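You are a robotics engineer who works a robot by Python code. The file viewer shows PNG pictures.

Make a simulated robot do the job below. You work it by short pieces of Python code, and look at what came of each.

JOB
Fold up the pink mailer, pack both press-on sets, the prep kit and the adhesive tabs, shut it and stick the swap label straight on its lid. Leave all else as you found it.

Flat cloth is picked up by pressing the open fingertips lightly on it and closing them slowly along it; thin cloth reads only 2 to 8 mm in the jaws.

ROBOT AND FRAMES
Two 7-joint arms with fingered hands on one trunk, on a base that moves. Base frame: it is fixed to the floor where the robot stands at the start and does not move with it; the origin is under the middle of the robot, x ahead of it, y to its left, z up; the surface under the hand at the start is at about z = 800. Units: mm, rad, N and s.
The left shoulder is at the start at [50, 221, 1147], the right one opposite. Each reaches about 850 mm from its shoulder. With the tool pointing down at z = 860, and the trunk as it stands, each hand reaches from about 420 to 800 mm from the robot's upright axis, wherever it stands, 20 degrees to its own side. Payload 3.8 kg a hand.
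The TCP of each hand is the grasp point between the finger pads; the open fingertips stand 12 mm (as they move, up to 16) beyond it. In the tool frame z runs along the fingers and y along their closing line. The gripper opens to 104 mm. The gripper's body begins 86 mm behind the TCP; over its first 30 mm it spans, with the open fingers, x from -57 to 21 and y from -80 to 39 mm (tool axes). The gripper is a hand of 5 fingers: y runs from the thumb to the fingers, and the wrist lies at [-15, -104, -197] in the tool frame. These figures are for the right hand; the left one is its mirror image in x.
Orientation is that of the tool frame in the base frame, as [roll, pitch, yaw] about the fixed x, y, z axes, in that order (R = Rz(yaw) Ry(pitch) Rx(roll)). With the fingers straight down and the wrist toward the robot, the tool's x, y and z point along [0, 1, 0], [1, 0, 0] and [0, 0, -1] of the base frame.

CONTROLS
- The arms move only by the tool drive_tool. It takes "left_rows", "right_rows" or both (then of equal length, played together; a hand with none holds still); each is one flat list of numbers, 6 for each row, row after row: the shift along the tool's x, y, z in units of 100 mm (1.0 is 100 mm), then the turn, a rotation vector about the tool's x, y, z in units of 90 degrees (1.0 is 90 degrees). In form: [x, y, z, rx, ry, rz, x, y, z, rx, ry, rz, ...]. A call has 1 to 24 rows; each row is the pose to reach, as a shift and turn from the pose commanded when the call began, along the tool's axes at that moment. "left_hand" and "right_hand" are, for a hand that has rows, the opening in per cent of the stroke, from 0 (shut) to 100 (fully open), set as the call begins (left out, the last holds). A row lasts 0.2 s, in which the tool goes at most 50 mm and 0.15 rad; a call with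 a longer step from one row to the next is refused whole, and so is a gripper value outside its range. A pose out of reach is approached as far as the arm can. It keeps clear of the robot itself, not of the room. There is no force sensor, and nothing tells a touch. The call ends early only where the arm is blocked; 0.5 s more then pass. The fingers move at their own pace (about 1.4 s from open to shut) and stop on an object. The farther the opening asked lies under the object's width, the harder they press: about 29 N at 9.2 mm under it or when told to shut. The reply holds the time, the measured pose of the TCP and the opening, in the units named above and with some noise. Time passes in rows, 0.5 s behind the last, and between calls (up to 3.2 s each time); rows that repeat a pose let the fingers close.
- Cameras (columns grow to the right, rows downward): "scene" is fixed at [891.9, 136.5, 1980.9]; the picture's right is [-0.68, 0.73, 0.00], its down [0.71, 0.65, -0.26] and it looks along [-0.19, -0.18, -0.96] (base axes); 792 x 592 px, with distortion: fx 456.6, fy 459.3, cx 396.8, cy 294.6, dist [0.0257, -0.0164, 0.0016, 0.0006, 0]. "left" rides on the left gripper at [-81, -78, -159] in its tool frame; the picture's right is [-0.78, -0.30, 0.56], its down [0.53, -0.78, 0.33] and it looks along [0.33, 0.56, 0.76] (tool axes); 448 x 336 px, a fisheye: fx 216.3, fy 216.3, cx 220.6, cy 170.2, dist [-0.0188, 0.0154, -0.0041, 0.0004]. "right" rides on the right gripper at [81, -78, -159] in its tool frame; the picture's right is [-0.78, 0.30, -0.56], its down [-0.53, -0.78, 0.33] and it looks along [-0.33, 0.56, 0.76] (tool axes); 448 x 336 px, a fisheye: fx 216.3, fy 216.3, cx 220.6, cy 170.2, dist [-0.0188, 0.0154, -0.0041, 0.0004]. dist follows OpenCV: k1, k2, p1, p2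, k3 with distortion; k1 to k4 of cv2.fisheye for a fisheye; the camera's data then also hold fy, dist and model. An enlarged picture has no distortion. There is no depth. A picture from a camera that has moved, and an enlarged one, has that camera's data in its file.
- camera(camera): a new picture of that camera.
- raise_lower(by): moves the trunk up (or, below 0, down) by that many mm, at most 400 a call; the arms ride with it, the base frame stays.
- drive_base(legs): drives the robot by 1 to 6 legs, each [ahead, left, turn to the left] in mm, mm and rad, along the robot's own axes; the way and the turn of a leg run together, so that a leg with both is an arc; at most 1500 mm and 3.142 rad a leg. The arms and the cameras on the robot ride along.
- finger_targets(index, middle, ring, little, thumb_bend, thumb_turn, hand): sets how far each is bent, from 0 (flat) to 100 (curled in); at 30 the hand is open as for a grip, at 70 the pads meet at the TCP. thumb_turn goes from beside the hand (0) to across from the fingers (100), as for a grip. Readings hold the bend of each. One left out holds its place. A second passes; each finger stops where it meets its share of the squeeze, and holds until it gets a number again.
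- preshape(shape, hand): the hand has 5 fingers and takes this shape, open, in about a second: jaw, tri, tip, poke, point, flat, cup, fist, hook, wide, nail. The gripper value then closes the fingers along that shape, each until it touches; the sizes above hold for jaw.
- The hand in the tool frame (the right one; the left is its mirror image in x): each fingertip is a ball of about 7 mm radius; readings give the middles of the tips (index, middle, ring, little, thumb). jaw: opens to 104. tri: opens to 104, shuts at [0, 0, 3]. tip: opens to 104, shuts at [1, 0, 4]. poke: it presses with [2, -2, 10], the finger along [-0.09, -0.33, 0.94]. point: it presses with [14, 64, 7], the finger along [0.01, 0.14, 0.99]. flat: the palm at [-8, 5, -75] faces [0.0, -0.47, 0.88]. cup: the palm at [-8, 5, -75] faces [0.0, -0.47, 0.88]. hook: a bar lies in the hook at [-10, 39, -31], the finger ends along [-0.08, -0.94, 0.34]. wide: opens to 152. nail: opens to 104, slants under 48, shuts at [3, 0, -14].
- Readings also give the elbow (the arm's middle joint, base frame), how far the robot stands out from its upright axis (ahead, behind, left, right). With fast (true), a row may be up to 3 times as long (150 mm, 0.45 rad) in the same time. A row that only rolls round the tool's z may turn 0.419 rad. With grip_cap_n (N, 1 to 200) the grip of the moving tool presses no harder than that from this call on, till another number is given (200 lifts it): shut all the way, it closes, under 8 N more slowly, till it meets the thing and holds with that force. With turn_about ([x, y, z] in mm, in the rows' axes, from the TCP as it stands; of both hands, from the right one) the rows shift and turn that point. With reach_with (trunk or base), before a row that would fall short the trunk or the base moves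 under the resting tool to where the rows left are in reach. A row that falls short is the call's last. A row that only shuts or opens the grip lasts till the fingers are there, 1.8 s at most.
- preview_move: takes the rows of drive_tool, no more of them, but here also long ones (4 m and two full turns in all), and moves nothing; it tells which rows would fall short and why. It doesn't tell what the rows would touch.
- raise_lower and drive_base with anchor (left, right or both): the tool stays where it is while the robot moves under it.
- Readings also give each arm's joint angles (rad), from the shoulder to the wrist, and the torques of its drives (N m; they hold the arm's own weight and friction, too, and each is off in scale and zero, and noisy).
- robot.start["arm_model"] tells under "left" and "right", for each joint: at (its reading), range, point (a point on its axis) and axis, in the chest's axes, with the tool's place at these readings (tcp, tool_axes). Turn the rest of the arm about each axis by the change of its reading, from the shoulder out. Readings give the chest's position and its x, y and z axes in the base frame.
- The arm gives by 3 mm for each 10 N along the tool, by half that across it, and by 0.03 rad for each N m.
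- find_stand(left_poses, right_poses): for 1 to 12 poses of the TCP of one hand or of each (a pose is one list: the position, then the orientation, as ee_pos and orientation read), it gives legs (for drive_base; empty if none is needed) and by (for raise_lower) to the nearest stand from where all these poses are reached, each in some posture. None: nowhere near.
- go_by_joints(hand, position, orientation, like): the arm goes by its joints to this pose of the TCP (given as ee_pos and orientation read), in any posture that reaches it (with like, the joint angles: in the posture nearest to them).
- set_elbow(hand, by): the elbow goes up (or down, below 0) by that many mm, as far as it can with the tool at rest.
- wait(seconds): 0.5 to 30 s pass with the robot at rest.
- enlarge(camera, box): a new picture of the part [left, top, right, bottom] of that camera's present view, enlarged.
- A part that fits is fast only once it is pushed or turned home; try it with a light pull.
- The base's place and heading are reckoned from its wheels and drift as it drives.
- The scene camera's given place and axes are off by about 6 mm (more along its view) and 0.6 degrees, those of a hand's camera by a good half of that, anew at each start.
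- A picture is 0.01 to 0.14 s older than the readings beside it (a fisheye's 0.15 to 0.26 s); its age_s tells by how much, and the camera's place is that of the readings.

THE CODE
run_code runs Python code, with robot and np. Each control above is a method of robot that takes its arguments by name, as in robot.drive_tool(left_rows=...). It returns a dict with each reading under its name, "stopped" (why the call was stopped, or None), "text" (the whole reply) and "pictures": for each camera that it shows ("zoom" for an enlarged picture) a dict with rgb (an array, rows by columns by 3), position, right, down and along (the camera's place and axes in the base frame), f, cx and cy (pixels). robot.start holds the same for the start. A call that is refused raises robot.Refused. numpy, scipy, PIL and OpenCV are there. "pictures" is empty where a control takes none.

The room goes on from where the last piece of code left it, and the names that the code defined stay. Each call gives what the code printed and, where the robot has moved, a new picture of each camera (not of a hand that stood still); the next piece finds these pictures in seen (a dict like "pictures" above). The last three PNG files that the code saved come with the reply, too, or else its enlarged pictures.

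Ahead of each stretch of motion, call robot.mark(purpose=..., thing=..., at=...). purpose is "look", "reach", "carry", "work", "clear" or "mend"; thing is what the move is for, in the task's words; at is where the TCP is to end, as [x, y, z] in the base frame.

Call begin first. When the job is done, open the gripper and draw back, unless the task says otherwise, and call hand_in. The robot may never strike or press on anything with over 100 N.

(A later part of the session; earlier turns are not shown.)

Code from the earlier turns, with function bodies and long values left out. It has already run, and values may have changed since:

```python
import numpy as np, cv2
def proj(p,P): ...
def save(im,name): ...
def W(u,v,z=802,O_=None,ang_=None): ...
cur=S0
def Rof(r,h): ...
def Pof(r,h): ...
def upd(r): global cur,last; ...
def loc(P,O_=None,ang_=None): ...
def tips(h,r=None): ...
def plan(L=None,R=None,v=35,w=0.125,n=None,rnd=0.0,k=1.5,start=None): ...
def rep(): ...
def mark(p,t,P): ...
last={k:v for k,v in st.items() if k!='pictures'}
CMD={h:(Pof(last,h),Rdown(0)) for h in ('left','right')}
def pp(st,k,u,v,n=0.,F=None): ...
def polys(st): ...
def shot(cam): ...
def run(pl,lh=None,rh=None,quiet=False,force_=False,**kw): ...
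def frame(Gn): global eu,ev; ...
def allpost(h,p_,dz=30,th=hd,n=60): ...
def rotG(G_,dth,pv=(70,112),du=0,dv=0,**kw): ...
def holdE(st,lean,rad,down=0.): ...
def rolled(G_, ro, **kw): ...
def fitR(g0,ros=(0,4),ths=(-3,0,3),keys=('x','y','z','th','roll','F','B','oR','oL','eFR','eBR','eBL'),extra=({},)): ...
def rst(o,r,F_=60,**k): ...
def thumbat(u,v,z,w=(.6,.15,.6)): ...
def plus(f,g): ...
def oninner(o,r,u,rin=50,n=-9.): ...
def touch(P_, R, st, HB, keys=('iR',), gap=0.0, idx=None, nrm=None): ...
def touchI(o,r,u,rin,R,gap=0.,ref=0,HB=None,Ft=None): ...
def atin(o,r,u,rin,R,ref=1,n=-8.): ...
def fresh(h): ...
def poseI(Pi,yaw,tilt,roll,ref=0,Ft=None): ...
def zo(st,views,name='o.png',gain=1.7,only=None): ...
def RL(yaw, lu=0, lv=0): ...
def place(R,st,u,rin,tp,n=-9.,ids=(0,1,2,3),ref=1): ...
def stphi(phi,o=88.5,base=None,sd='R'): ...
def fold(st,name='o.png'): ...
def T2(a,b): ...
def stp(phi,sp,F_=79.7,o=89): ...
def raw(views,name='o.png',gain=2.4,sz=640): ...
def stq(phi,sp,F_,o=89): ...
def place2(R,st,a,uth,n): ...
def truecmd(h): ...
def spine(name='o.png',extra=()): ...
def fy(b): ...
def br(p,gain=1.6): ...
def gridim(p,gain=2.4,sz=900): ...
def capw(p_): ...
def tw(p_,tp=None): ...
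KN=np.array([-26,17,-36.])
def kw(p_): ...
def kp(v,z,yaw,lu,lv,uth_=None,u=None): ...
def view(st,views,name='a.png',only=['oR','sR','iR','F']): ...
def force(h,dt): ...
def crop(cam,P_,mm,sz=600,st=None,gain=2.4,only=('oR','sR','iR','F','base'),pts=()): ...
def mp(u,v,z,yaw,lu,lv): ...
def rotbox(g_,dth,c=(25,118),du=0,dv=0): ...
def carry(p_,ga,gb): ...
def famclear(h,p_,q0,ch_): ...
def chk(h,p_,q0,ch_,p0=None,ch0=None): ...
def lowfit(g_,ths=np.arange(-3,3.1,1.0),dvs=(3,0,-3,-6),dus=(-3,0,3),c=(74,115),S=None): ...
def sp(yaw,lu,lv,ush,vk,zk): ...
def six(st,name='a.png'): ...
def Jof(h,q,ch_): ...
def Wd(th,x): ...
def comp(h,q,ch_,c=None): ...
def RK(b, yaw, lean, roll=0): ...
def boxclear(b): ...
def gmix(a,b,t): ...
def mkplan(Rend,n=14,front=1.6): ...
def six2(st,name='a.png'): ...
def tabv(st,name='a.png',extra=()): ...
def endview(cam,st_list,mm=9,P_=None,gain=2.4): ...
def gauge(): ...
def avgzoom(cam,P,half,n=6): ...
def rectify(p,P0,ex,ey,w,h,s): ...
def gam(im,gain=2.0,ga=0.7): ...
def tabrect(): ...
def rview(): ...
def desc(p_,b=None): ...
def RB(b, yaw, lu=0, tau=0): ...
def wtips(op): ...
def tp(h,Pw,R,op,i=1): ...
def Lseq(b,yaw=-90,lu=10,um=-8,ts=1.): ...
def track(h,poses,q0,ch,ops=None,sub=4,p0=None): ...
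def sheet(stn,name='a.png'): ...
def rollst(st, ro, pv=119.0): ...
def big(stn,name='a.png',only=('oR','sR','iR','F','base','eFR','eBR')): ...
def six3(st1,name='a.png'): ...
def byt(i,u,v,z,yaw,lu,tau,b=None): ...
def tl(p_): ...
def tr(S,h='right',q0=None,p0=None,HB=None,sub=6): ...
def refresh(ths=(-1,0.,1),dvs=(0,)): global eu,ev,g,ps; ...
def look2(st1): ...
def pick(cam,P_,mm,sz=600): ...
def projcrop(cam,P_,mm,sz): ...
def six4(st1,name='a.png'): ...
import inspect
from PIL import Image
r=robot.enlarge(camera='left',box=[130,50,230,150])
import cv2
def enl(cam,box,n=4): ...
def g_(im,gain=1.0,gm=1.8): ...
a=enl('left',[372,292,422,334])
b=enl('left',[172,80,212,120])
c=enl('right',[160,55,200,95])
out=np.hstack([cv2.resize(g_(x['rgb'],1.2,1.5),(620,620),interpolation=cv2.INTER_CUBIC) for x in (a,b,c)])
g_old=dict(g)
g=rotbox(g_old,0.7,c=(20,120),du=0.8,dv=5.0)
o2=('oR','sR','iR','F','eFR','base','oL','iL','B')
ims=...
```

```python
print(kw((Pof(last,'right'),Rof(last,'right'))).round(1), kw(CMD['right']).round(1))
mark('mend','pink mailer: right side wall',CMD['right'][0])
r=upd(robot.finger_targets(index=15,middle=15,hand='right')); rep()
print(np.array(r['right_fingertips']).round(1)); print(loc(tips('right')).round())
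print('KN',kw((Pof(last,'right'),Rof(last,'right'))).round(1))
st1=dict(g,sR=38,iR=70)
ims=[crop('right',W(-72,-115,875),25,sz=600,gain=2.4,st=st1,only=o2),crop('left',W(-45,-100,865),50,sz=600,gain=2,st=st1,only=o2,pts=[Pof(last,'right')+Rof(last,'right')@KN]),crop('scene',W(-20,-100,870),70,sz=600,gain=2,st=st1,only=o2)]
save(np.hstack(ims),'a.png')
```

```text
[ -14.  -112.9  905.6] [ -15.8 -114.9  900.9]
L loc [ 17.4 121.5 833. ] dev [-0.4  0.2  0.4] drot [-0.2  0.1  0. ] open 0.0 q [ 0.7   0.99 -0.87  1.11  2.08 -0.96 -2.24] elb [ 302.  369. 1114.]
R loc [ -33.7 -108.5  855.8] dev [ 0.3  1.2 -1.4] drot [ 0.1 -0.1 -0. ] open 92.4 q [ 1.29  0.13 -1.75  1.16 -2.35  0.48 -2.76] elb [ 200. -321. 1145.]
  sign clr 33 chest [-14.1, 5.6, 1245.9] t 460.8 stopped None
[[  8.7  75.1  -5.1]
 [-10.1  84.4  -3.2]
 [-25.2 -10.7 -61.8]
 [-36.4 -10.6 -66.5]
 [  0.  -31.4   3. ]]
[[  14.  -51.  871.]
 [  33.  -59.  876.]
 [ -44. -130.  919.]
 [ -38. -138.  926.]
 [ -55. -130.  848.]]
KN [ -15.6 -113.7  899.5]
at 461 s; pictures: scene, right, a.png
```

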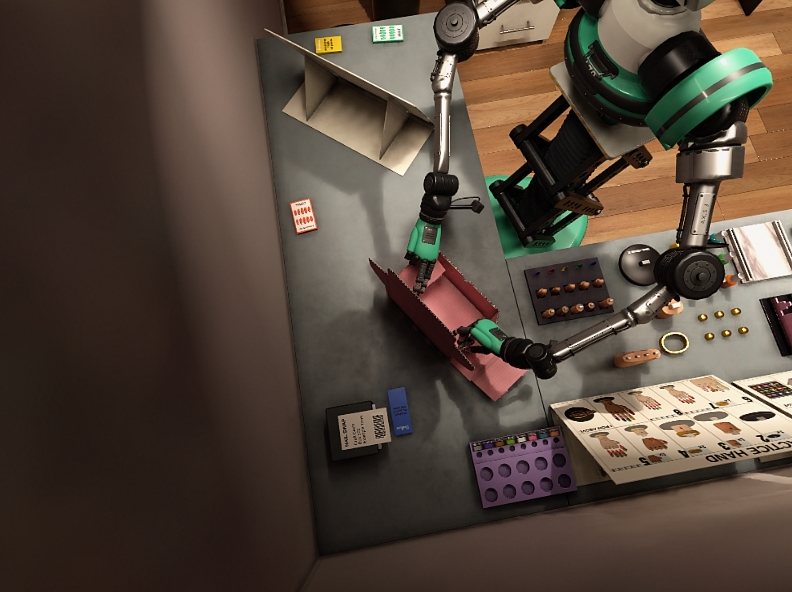

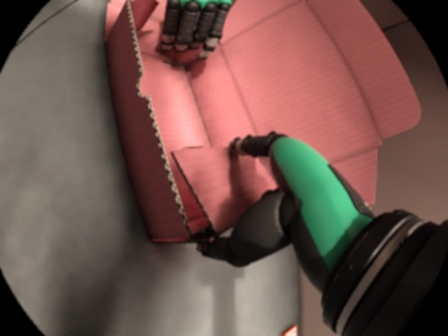

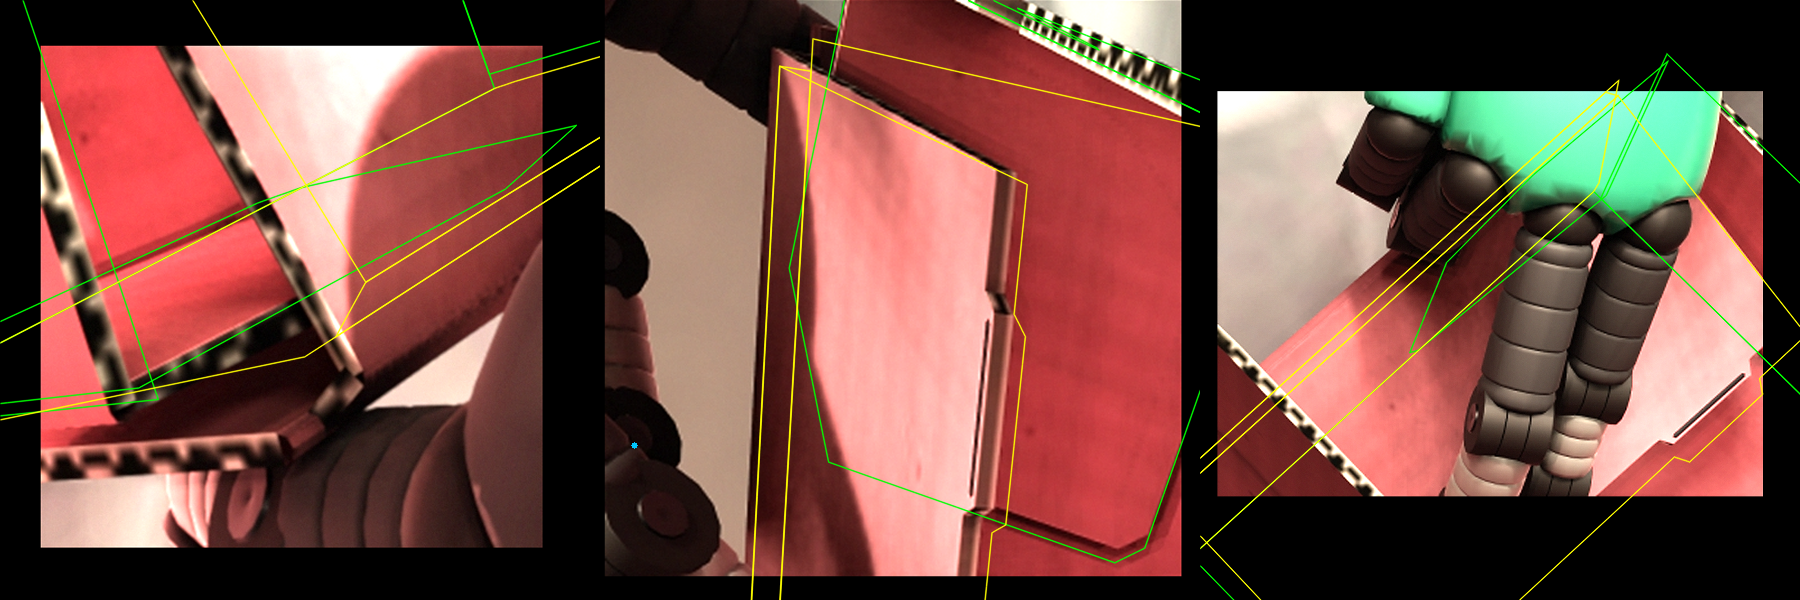

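```python
r=upd(robot.finger_targets(thumb_bend=55,hand='right'))
print(np.array(r['right_fingertips'])[4].round(1), loc(tips('right'))[4].round(1))
def kpose(u,v,z,R=None):
    R=CMD['right'][1] if R is None else R
    return (W(u,v,z)-R@KN,R)
def kn(): return kw((Pof(last,'right'),Rof(last,'right'))).round(1)
p1=kpose(-16.5,-113,893); 
run(plan(R=[p1],v=8)); print('KN',kn())
st1=dict(g,sR=40,iR=68)
ims=[crop('right',W(-72,-115,875),25,sz=600,gain=2.4,st=st1,only=o2),crop('left',W(-45,-100,865),50,sz=600,gain=2,st=st1,only=o2,pts=[Pof(last,'right')+Rof(last,'right')@KN]),crop('scene',W(-20,-100,870),70,sz=600,gain=2,st=st1,only=o2,pts=[Pof(last,'right')+Rof(last,'right')@KN])]
save(np.hstack(ims),'a.png')
```

```text
[ -0.3 -29.3   2.9] [ -54.  -128.8  848.1]
L loc [ 17.4 121.6 833. ] dev [-0.4  0.3  0.4] drot [-0.2  0.1  0.1] open 0.0 q [ 0.7   0.99 -0.87  1.11  2.08 -0.96 -2.24] elb [ 302.  369. 1114.]
R loc [ -34.7 -108.5  850. ] dev [-0.1 -0.6  0.7] drot [ 0.2  0.  -0. ] open 93.0 q [ 1.27  0.12 -1.76  1.15 -2.36  0.47 -2.75] elb [ 198. -318. 1142.]
  sign clr 32 chest [-14.3, 5.6, 1245.9] t 463.2 stopped None
KN [ -16.5 -113.8  893.6]
at 464 s; pictures: scene, right, a.png
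```

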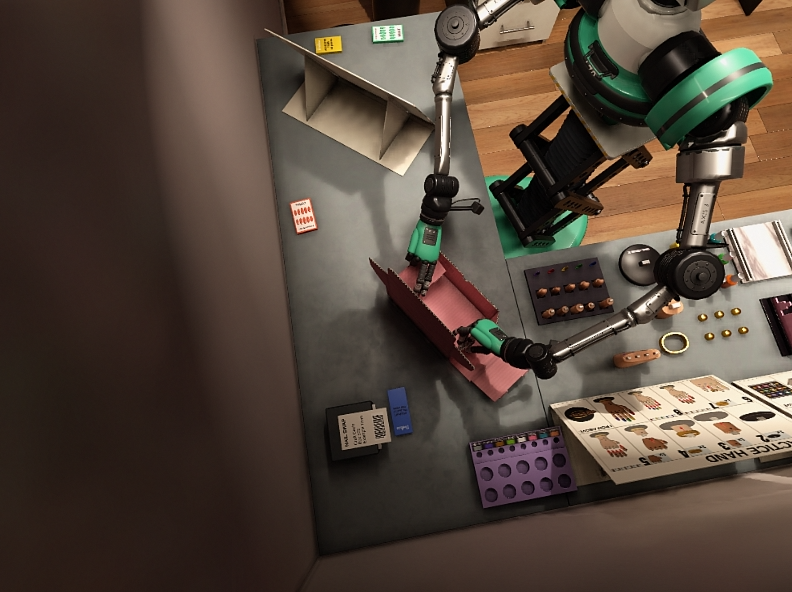

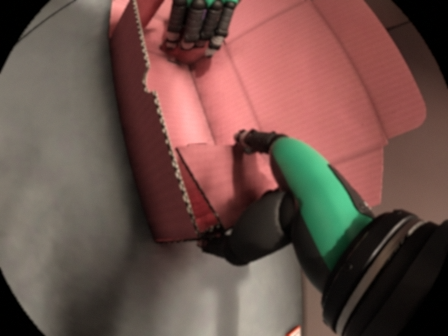

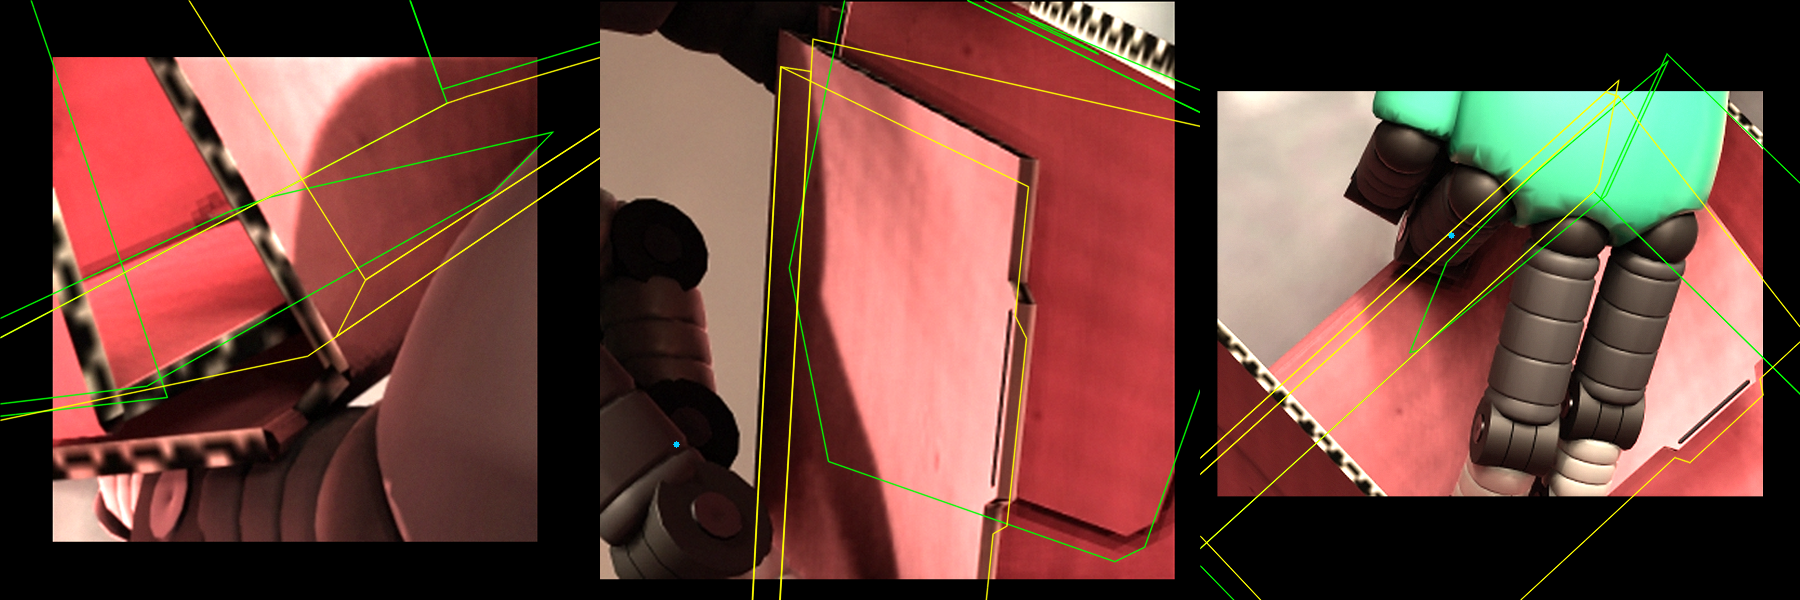

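```python
CR={}
def cr(name,cam,P_,mm,sz=600,gain=2.2,st=None,only=None,pts=(),n=2,gm=0.8):
    p0=shot(cam); d=np.linalg.norm(P_-np.array(p0['position'])); half=max(8,1.15*mm*p0['f']/d)
    if cam=='scene': half=max(8,half/0.75)
    p=avgzoom(cam,P_,half,n); uv=proj(p,P_)[0]; hw=mm*p['f']/d
    s=sz/(2*hw); M=np.array([[s,0,sz/2-s*uv[0]],[0,s,sz/2-s*uv[1]]])
    im=cv2.warpAffine(gam(p['rgb'],gain,gm),M,(sz,sz),flags=cv2.INTER_CUBIC)
    CR[name]=(p,M)
    if st is not None:
        for k,Q in polys(st).items():
            if only and k not in only: continue
            P2=np.vstack([Q[i]+(Q[(i+1)%len(Q)]-Q[i])*np.linspace(0,1,8)[:,None] for i in range(len(Q))])
            u2=proj(p,P2)*s+M[:,2]; cv2.polylines(im,[np.clip(u2*8,-1e6,1e6).round().astype(np.int32)],True,(255,255,0) if k[0] in 'osi' else (0,255,0),1,cv2.LINE_AA,3)
    for X in pts:
        u2=proj(p,X)[0]*s+M[:,2]; cv2.circle(im,(int(u2[0]),int(u2[1])),3,(0,200,255),-1)
    return im
def cray(name,x,y):
    p,M=CR[name]; u=(x-M[0,2])/M[0,0]; v=(y-M[1,2])/M[1,1]
    d=np.array(p['along'])+np.array(p['right'])*(u-p['cx'])/p['f']+np.array(p['down'])*(v-p['cy'])/p.get('fy',p['f'])
    return np.array(p['position'],float),d/np.linalg.norm(d)
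def ctri(*obs):
    A=np.zeros((3,3)); b=np.zeros(3); rs=[cray(*o) for o in obs]
    for o,d in rs: Pm=np.eye(3)-np.outer(d,d); A+=Pm; b+=Pm@o
    X=np.linalg.solve(A,b); return X,[round(float(np.linalg.norm(np.cross(X-o,d))),1) for o,d in rs]
def cz(name,x,y,z):
    o,d=cray(name,x,y); return o+d*(z-o[2])/d[2]
ims=[cr('r1','right',W(-74,-120,872),22,gain=2.4),cr('l1','left',W(-74,-118,872),22),cr('r2','right',W(-74,-116,803),22,gain=2),
     cr('s1','scene',W(74,-120,830),30),cr('s2','scene',W(-80,-10,876),40),cr('r3','right',W(-85,60,850),70,gain=1.6)]
save(np.vstack([np.hstack(ims[:3]),np.hstack(ims[3:])]),'a.png')
```

```text
at 464 s; pictures: a.png
```

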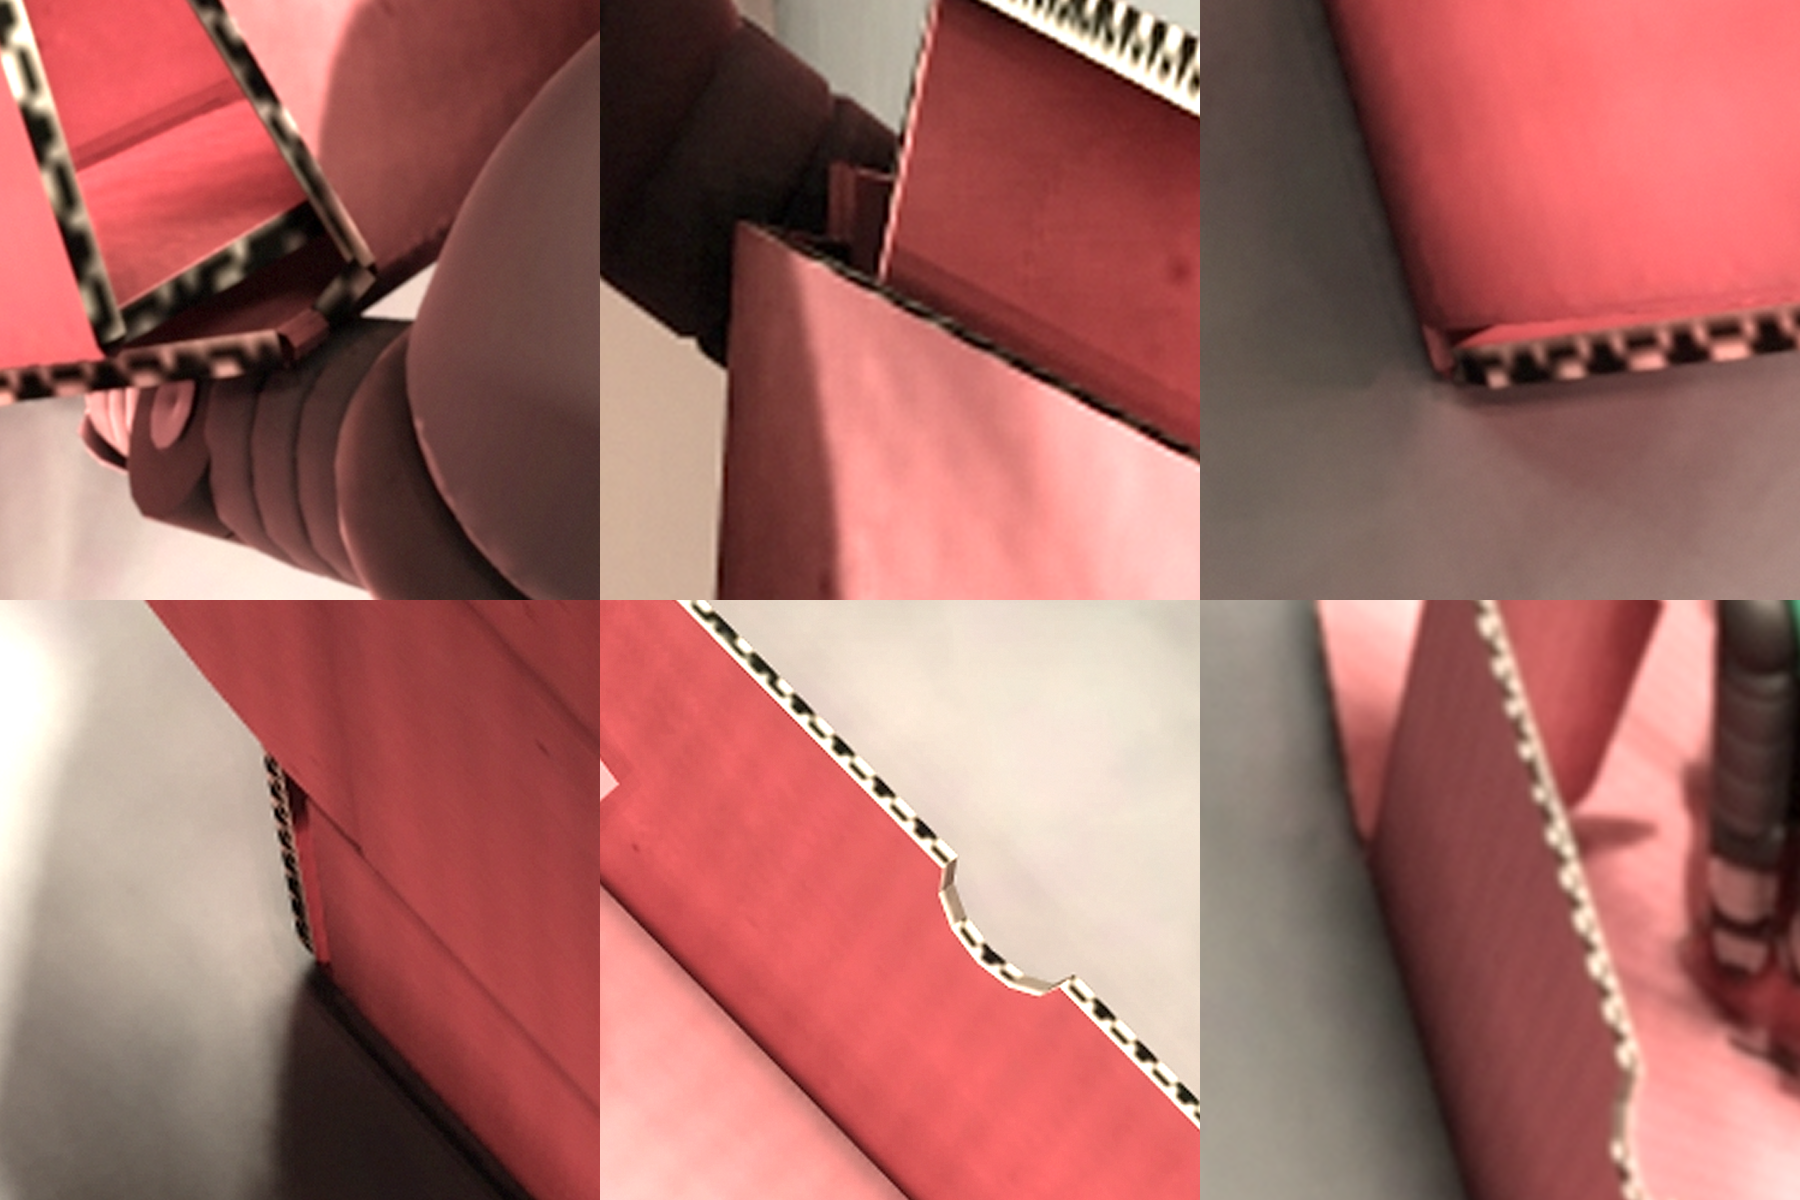

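```python
X,e=ctri(('r1',372,262),('l1',138,222)); print('peak',loc(X).round(1),e)
X,e=ctri(('r1',285,348),('l1',232,168)); print('outer top',loc(X).round(1),e)
print('front right base',loc(cz('r2',245,372,802)).round(1))
print('back right base',loc(cz('s1',320,365,802)).round(1))
print('F top corner',loc(cz('r1',112,345,874.5)).round(1))
print('notch',loc(cz('s2',352,258,874.5)).round(1),loc(cz('s2',470,380,874.5)).round(1))
print('front left base',loc(cz('r3',168,255,802)).round(1))
for c in ('left','right'): print(loc(np.array(cur[c]['position'])).round())
```

```text
peak [ -76.5 -117.8  881.4] [0.3, 0.3]
outer top [ -80.6 -121.2  875.6] [0.5, 0.5]
front right base [ -78.8 -118.7  802. ]
back right base [  72.4 -119.7  802. ]
F top corner [ -95.4 -115.   874.5]
notch [-89.6  -9.6 874.5] [-88.8  12.9 874.5]
front left base [-73.5 116.2 802. ]
[-97. 251. 922.]
[-189.  -91.  967.]
at 464 s; pictures: none, as the robot has not moved
```

```python
g=rotbox(g,0,c=(0,0),du=-2.3,dv=0); frame(g)
print(kw(CMD['right']).round(1))
p1=kpose(-15.5,-113.3,887.5); p2=kpose(-17,-111.5,884)
run(plan(R=[p1,p2],v=5)); print('KN',kn())
def vw(name='a.png',st=None):
    ims=[cr('r1','right',W(-74,-116,872),22,gain=2.4,st=st,only=o2),cr('l1','left',W(-40,-100,850),55,st=st,only=o2),cr('s1','scene',W(-20,-100,870),70,gain=2,st=st,only=o2,pts=[Pof(last,'right')+Rof(last,'right')@KN])]
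    save(np.hstack(ims),name)
vw()
```

```text
[ -14.2 -113.   893. ]
L loc [ 19.5 121.6 833. ] dev [-0.6  0.3  0.4] drot [-0.2  0.1  0.1] open 0.0 q [ 0.7   0.99 -0.87  1.11  2.08 -0.96 -2.24] elb [ 302.  371. 1114.]
R loc [ -34.5 -105.7  843.6] dev [0.6 0.7 3.3] drot [ 0.  -0.3 -0.1] open 96.7 q [ 1.28  0.11 -1.78  1.15 -2.4   0.46 -2.71] elb [ 199. -316. 1139.]
  sign clr 33 chest [-14.0, 5.6, 1247.2] t 465.0 stopped None
KN [ -16.6 -110.9  887.3]
at 465 s; pictures: scene, right, a.png
```

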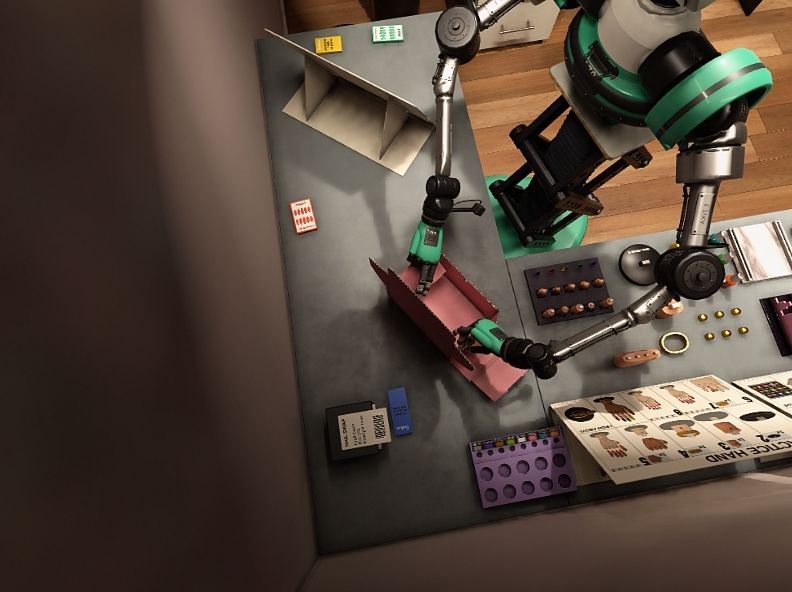

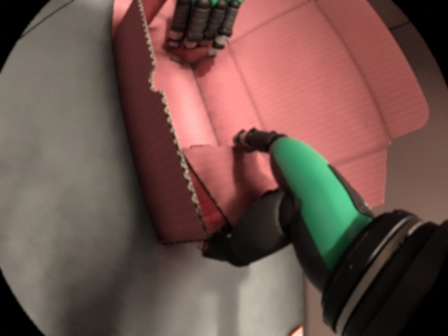

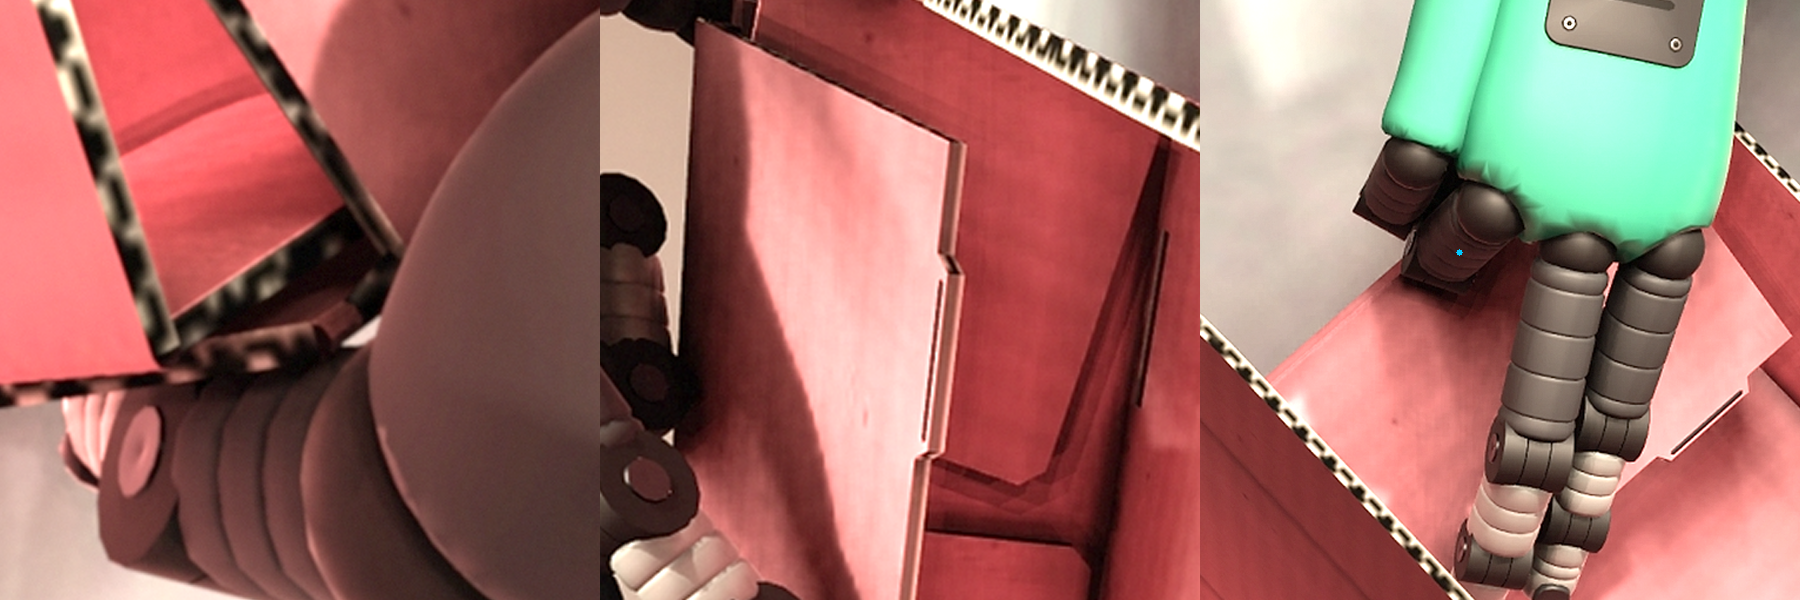

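```python
X,e=ctri(('r1',398,250),('l1',97,20)); print('peak',loc(X).round(1),e)
print('F top corner',loc(cz('r1',170,348,874.5)).round(1))
print(loc(tips('right')).round(1))
X,e=ctri(('l1',352,140),('s1',590,335)); print('panel corner',loc(X).round(1),e)
im=cr('r2','right',W(-74,-116,803),22,gain=2); im2=cr('s2','scene',W(74,-120,830),30); im3=cr('s3','scene',W(-80,0,876),40)
save(np.hstack([im,im2,im3]),'a.png')
```

```text
peak [ -74.1 -113.9  881.8] [0.3, 0.3]
F top corner [ -91.1 -112.9  874.5]
[[  14.2  -45.4  862.7]
 [  32.6  -54.5  864.1]
 [ -43.8 -125.7  908.4]
 [ -39.  -134.9  914.2]
 [ -54.1 -128.2  835.6]]
panel corner [-68.8 -50.3 855. ] [1.2, 1.2]
at 465 s; pictures: a.png
```

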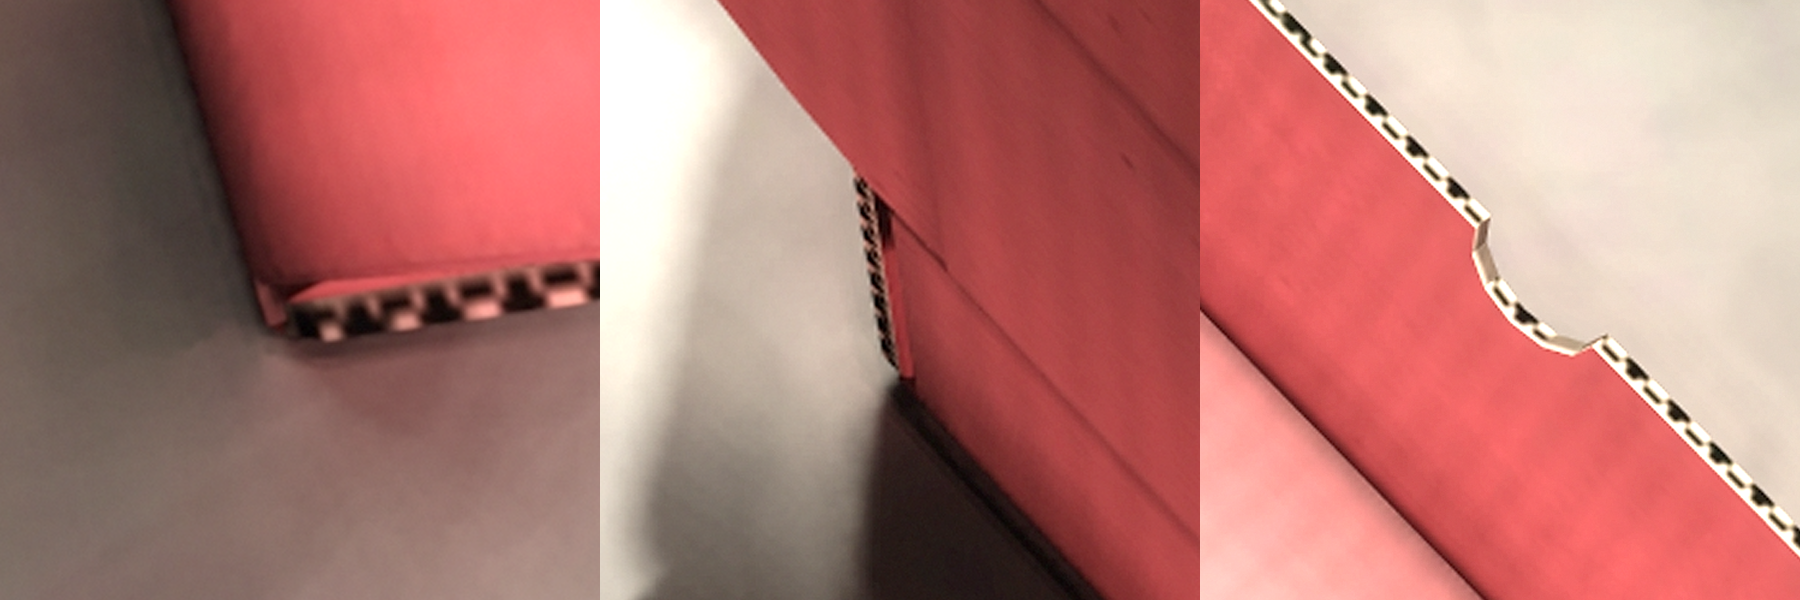

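```python
print('front right base',loc(cz('r2',272,325,802)).round(1),'back right',loc(cz('s2',305,378,802)).round(1),'notch',loc(cz('s3',285,215,874.5)).round(1),loc(cz('s3',402,340,874.5)).round(1))
run(plan(R=[kpose(-18.5,-111.5,881.5)],v=5)); print('KN',kn())
r=upd(robot.finger_targets(thumb_bend=20,hand='right')); rep(); print('KN',kn(), loc(tips('right'))[4].round(1), np.array(r['right_fingertips'])[4].round(1))
vw()
```

```text
front right base [ -75.9 -116.7  802. ] back right [  74.4 -119.7  802. ] notch [-87.4  -9.8 874.5] [-86.3  12.9 874.5]
L loc [ 19.4 121.4 833.1] dev [-0.7  0.2  0.5] drot [-0.2  0.1  0.2] open 0.0 q [ 0.7   0.99 -0.87  1.11  2.08 -0.96 -2.24] elb [ 300.  369. 1112.]
R loc [ -36.  -106.7  843.9] dev [ 0.6 -0.3  6.1] drot [-0.1 -0.6  0.3] open 93.6 q [ 1.28  0.12 -1.78  1.15 -2.41  0.45 -2.7 ] elb [ 198. -320. 1137.]
  sign clr 34 chest [-15.6, 4.8, 1246.6] t 466.0 stopped None
KN [ -18.3 -111.7  887.7]
L loc [ 19.1 121.6 833.2] dev [-1.   0.4  0.6] drot [-0.2  0.1  0.2] open 0.0 q [ 0.7   0.99 -0.87  1.11  2.08 -0.96 -2.24] elb [ 300.  369. 1112.]
R loc [ -36.6 -104.9  843.2] dev [0.1 1.5 5.4] drot [ 0.  -0.6  0.1] open 133.2 q [ 1.27  0.12 -1.78  1.16 -2.42  0.46 -2.69] elb [ 198. -319. 1136.]
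  sign clr 34 chest [-15.7, 5.2, 1246.5] t 467.3 stopped None
KN [ -18.9 -110.   887. ] [ -86.6 -151.7  833.6] [ -0.7 -69.2  -2.6]
at 467 s; pictures: scene, right, a.png
```

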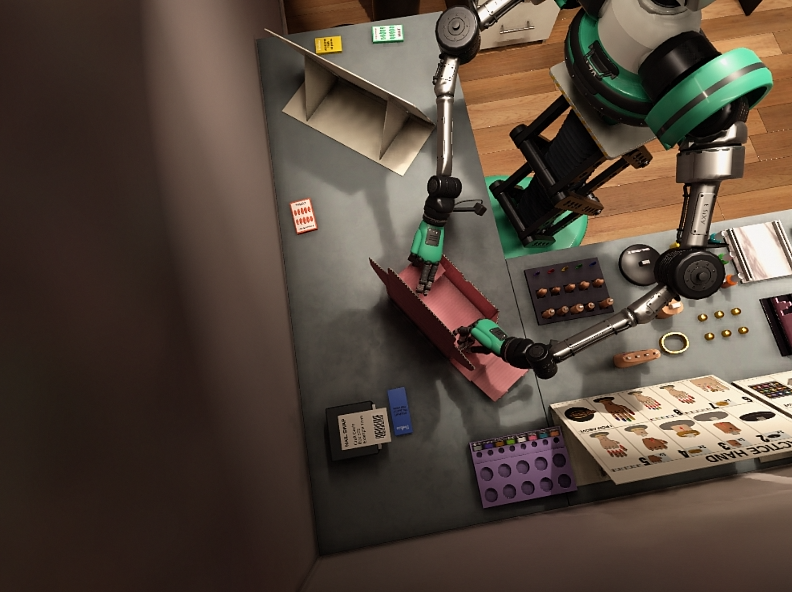

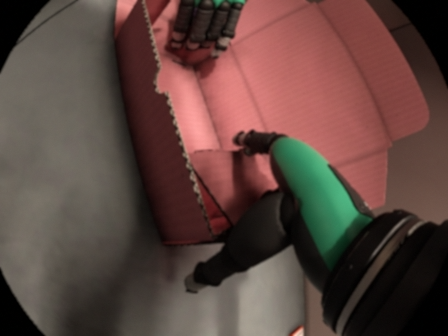

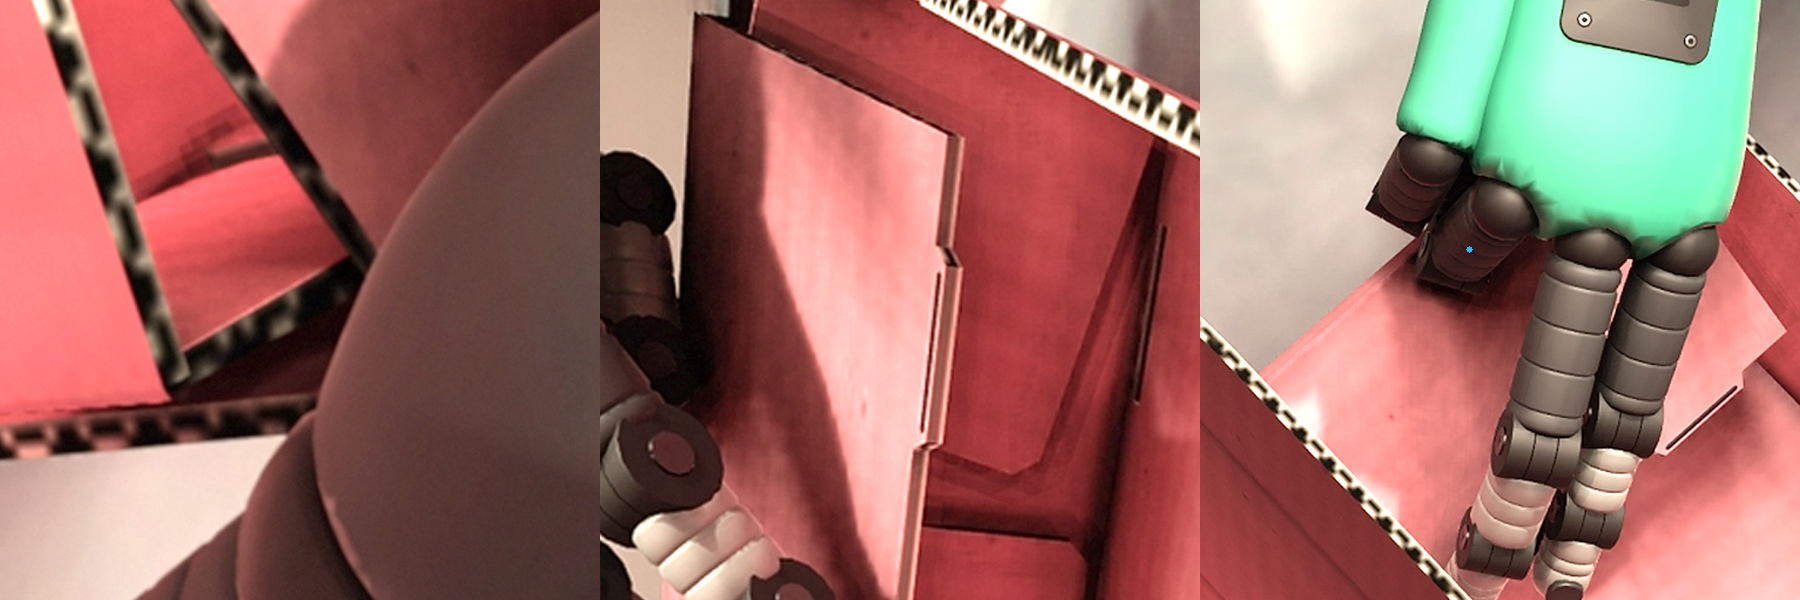

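```python
def cline(pt,name,a,b):
    o,d=cray(*pt); o2_,d1=cray(name,*a); _,d2=cray(name,*b); n=np.cross(d1,d2)
    return o+d*((o2_-o)@n)/(d@n)
print('peak',loc(cline(('l1',96,14),'r1',(200,0),(375,248))).round(1))
print('free corner',loc(cline(('l1',347,133),'r1',(200,0),(375,248))).round(1))
print('F top corner',loc(cz('r1',180,372,874.5)).round(1))
ims=[cr('r2','right',W(-74,-116,803),22,gain=2),cr('l2','left',W(-15,-112,885),22,pts=[Pof(last,'right')+Rof(last,'right')@KN],gain=3),cr('s2','scene',W(-10,-112,885),30,gain=3,pts=[Pof(last,'right')+Rof(last,'right')@KN,W(20,-112.5,882),W(40,-112.5,882),W(-10,-112.5,882)]),
cr('r3','right',W(-60,-118,860),45,gain=2),cr('s3','scene',W(74,-120,850),30),cr('s4','scene',W(-80,0,876),40)]
save(np.vstack([np.hstack(ims[:3]),np.hstack(ims[3:])]),'a.png')
```

```text
peak [ -74.7 -118.3  881.8]
free corner [-70.5 -54.1 855.4]
F top corner [ -91.6 -114.4  874.5]
at 467 s; pictures: a.png
```

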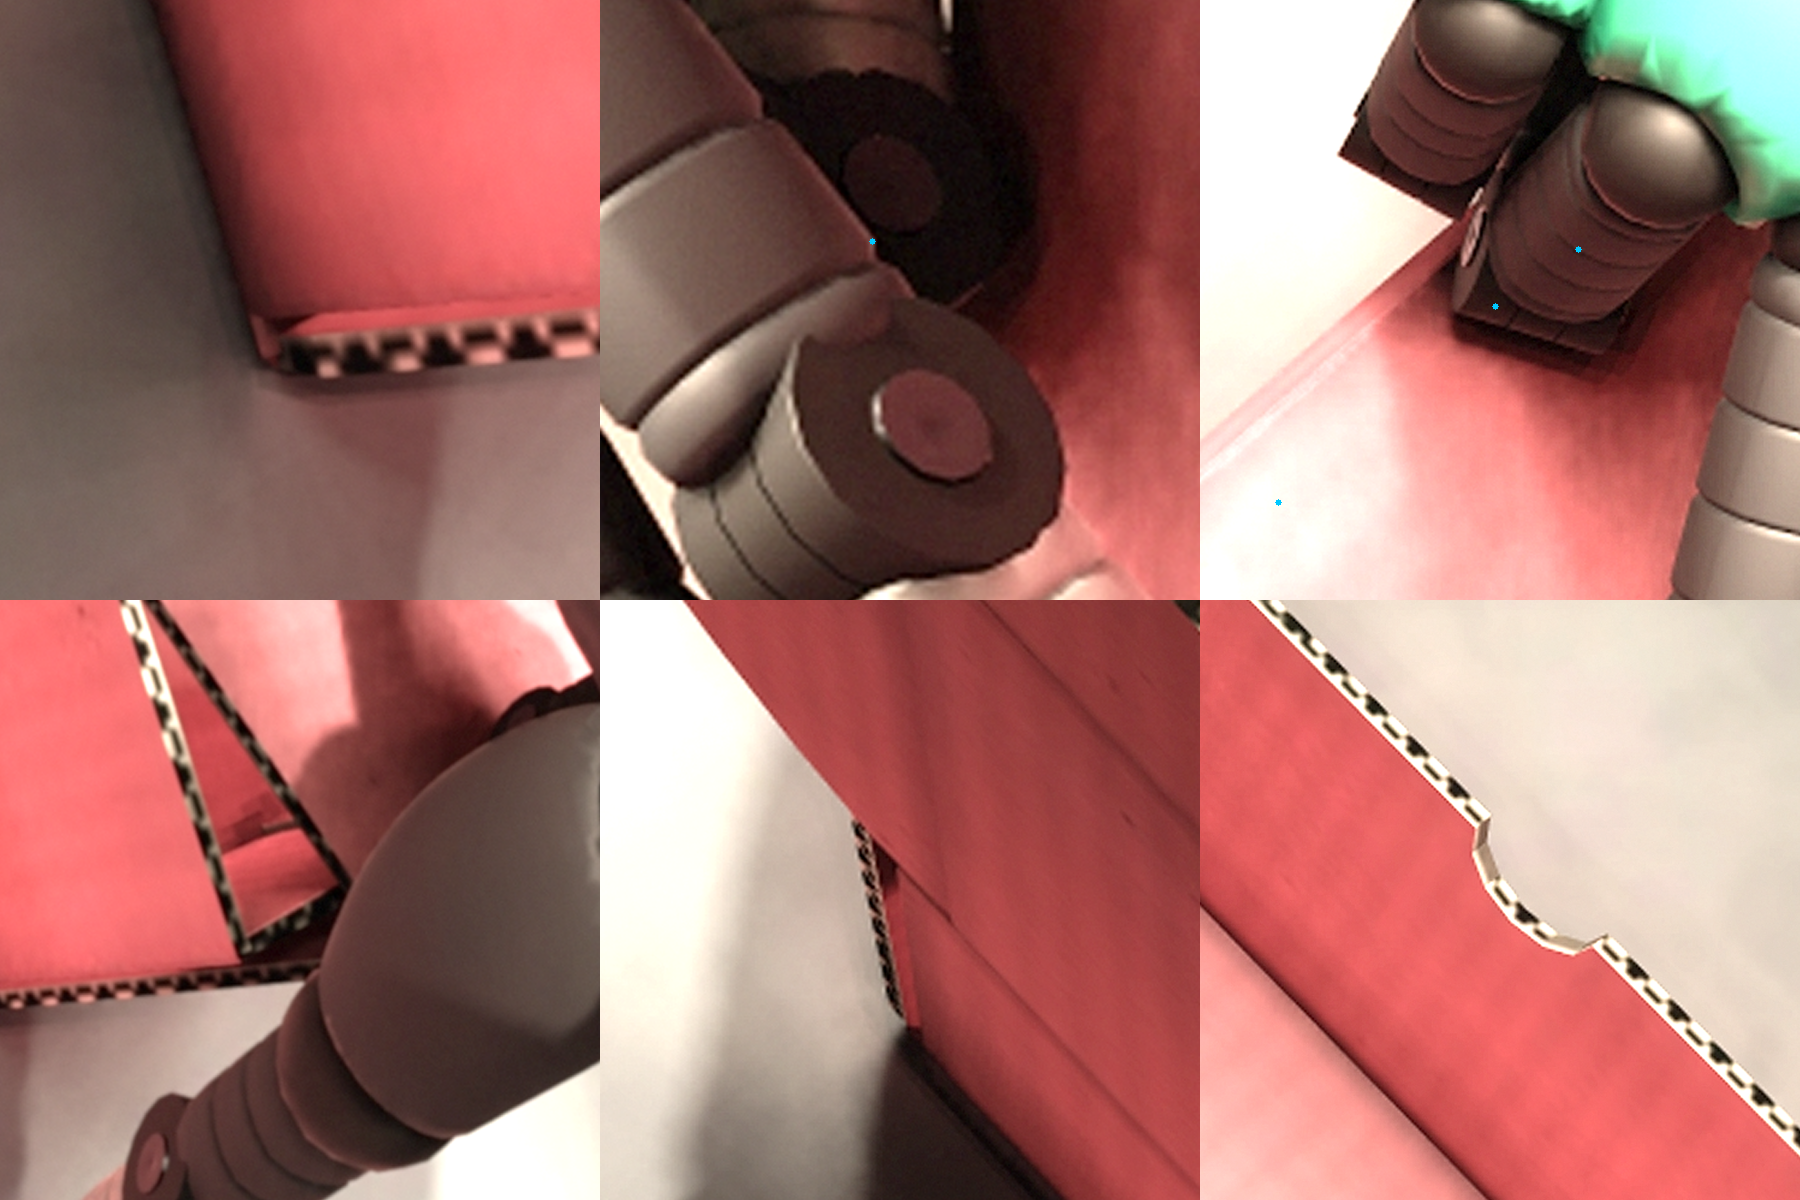

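```python
r=upd(robot.finger_targets(thumb_bend=25,thumb_turn=55,middle=24,hand='right')); rep(); print('KN',kn(), loc(tips('right'))[[0,1,4]].round(1), np.array(r['right_fingertips'])[4].round(1))
print([ (k,r[k]) for k in r if 'bend' in k or 'fingers' in k])
vw()
```

```text
L loc [ 19.4 121.1 833.3] dev [-0.8 -0.1  0.7] drot [-0.1  0.1  0.1] open 0.0 q [ 0.7   0.99 -0.87  1.11  2.08 -0.96 -2.24] elb [ 300.  369. 1112.]
R loc [ -38.3 -105.1  841.6] dev [-1.7  1.3  3.8] drot [ 0.2 -0.5  0.4] open 130.4 q [ 1.27  0.12 -1.78  1.16 -2.41  0.45 -2.7 ] elb [ 198. -320. 1136.]
  sign clr 34 chest [-15.9, 4.8, 1246.5] t 468.6 stopped None
KN [ -20.5 -110.3  885.4] [[   9.8  -44.4  861. ]
 [  21.8  -61.6  855. ]
 [-107.8 -122.8  825.3]] [ 34.9 -64.6  -4. ]
[('left_bend', [71.0, 71.0, 72.0, 51.0, 66.0, 100.0]), ('right_bend', [15.0, 20.0, 100.0, 100.0, 29.0, 75.0])]
at 469 s; pictures: scene, a.png
```

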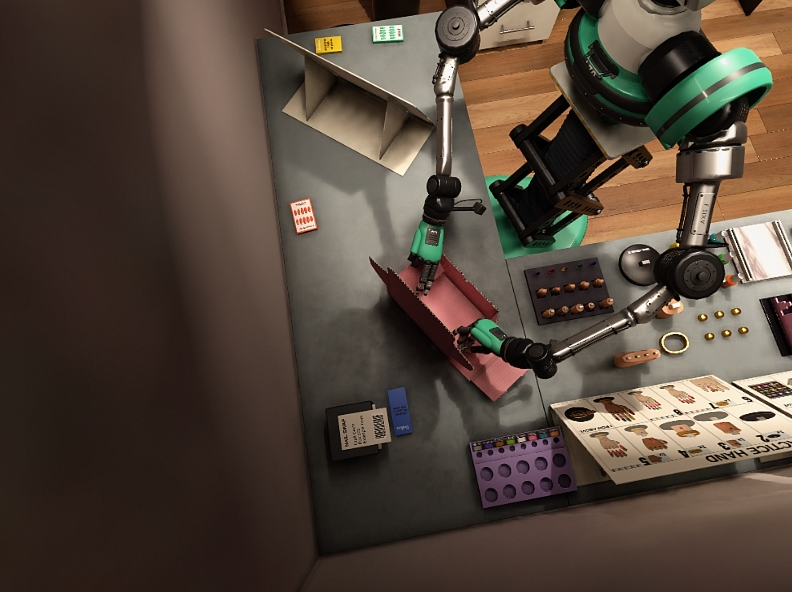

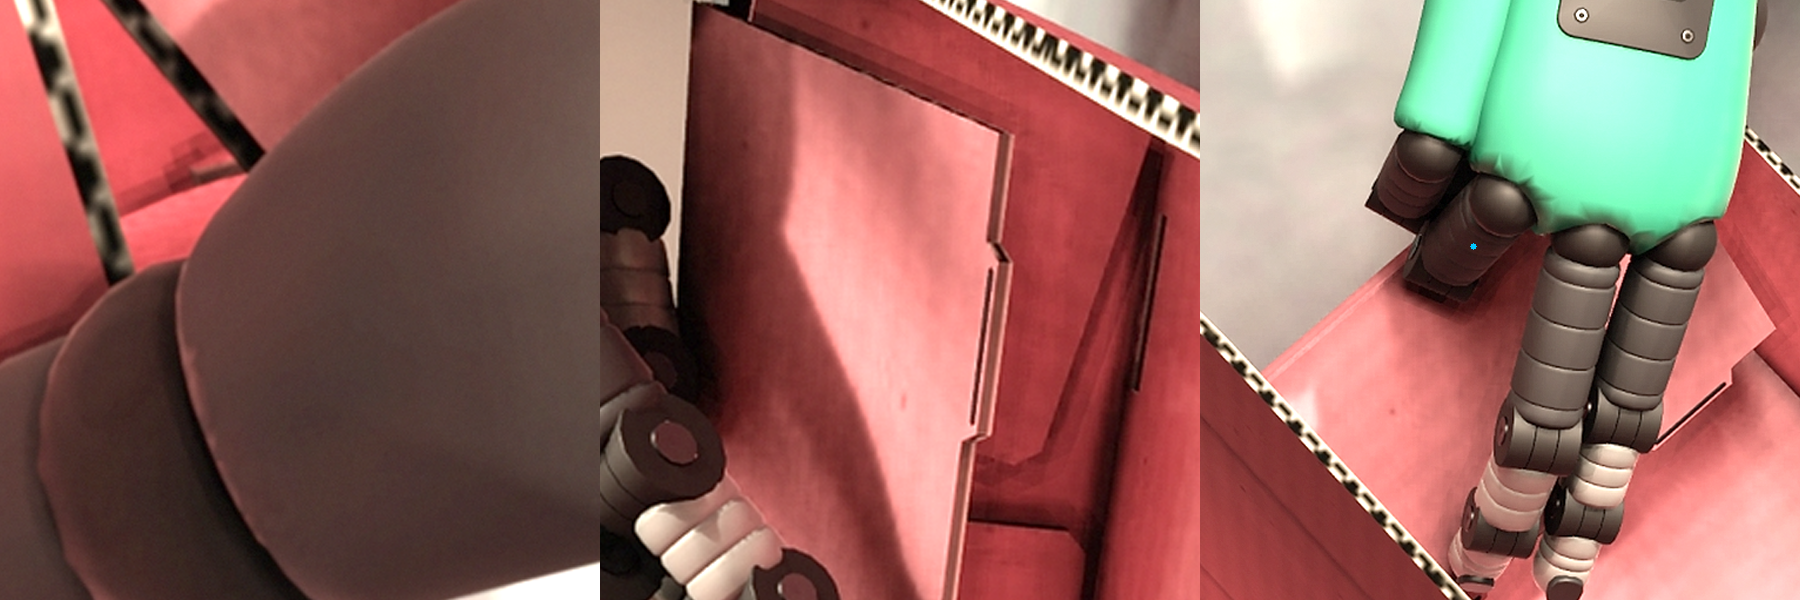

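```python
q=robot.preview_move(right_rows=[0.]*6); print(q['text'][:600])
ims=[cr('r1','right',W(-80,-116,850),70,sz=900,gain=2.0),cr('l1','left',W(-70,-110,870),55,sz=900)]
save(np.hstack(ims),'a.png')
print('peak',loc(cline(('l1',96,14),'r1',(200,0),(375,248))).round(1))
```

```text
every row is in reach
right fingertips at the last pose, as now bent (base frame): [[621.0, -17.0, 856.0], [630.0, -34.0, 849.0], [560.0, -90.0, 902.0], [562.0, -102.0, 909.0], [497.0, -85.0, 822.0]]
peak [-101.6 -163.4  901.7]
at 469 s; pictures: scene, a.png
```

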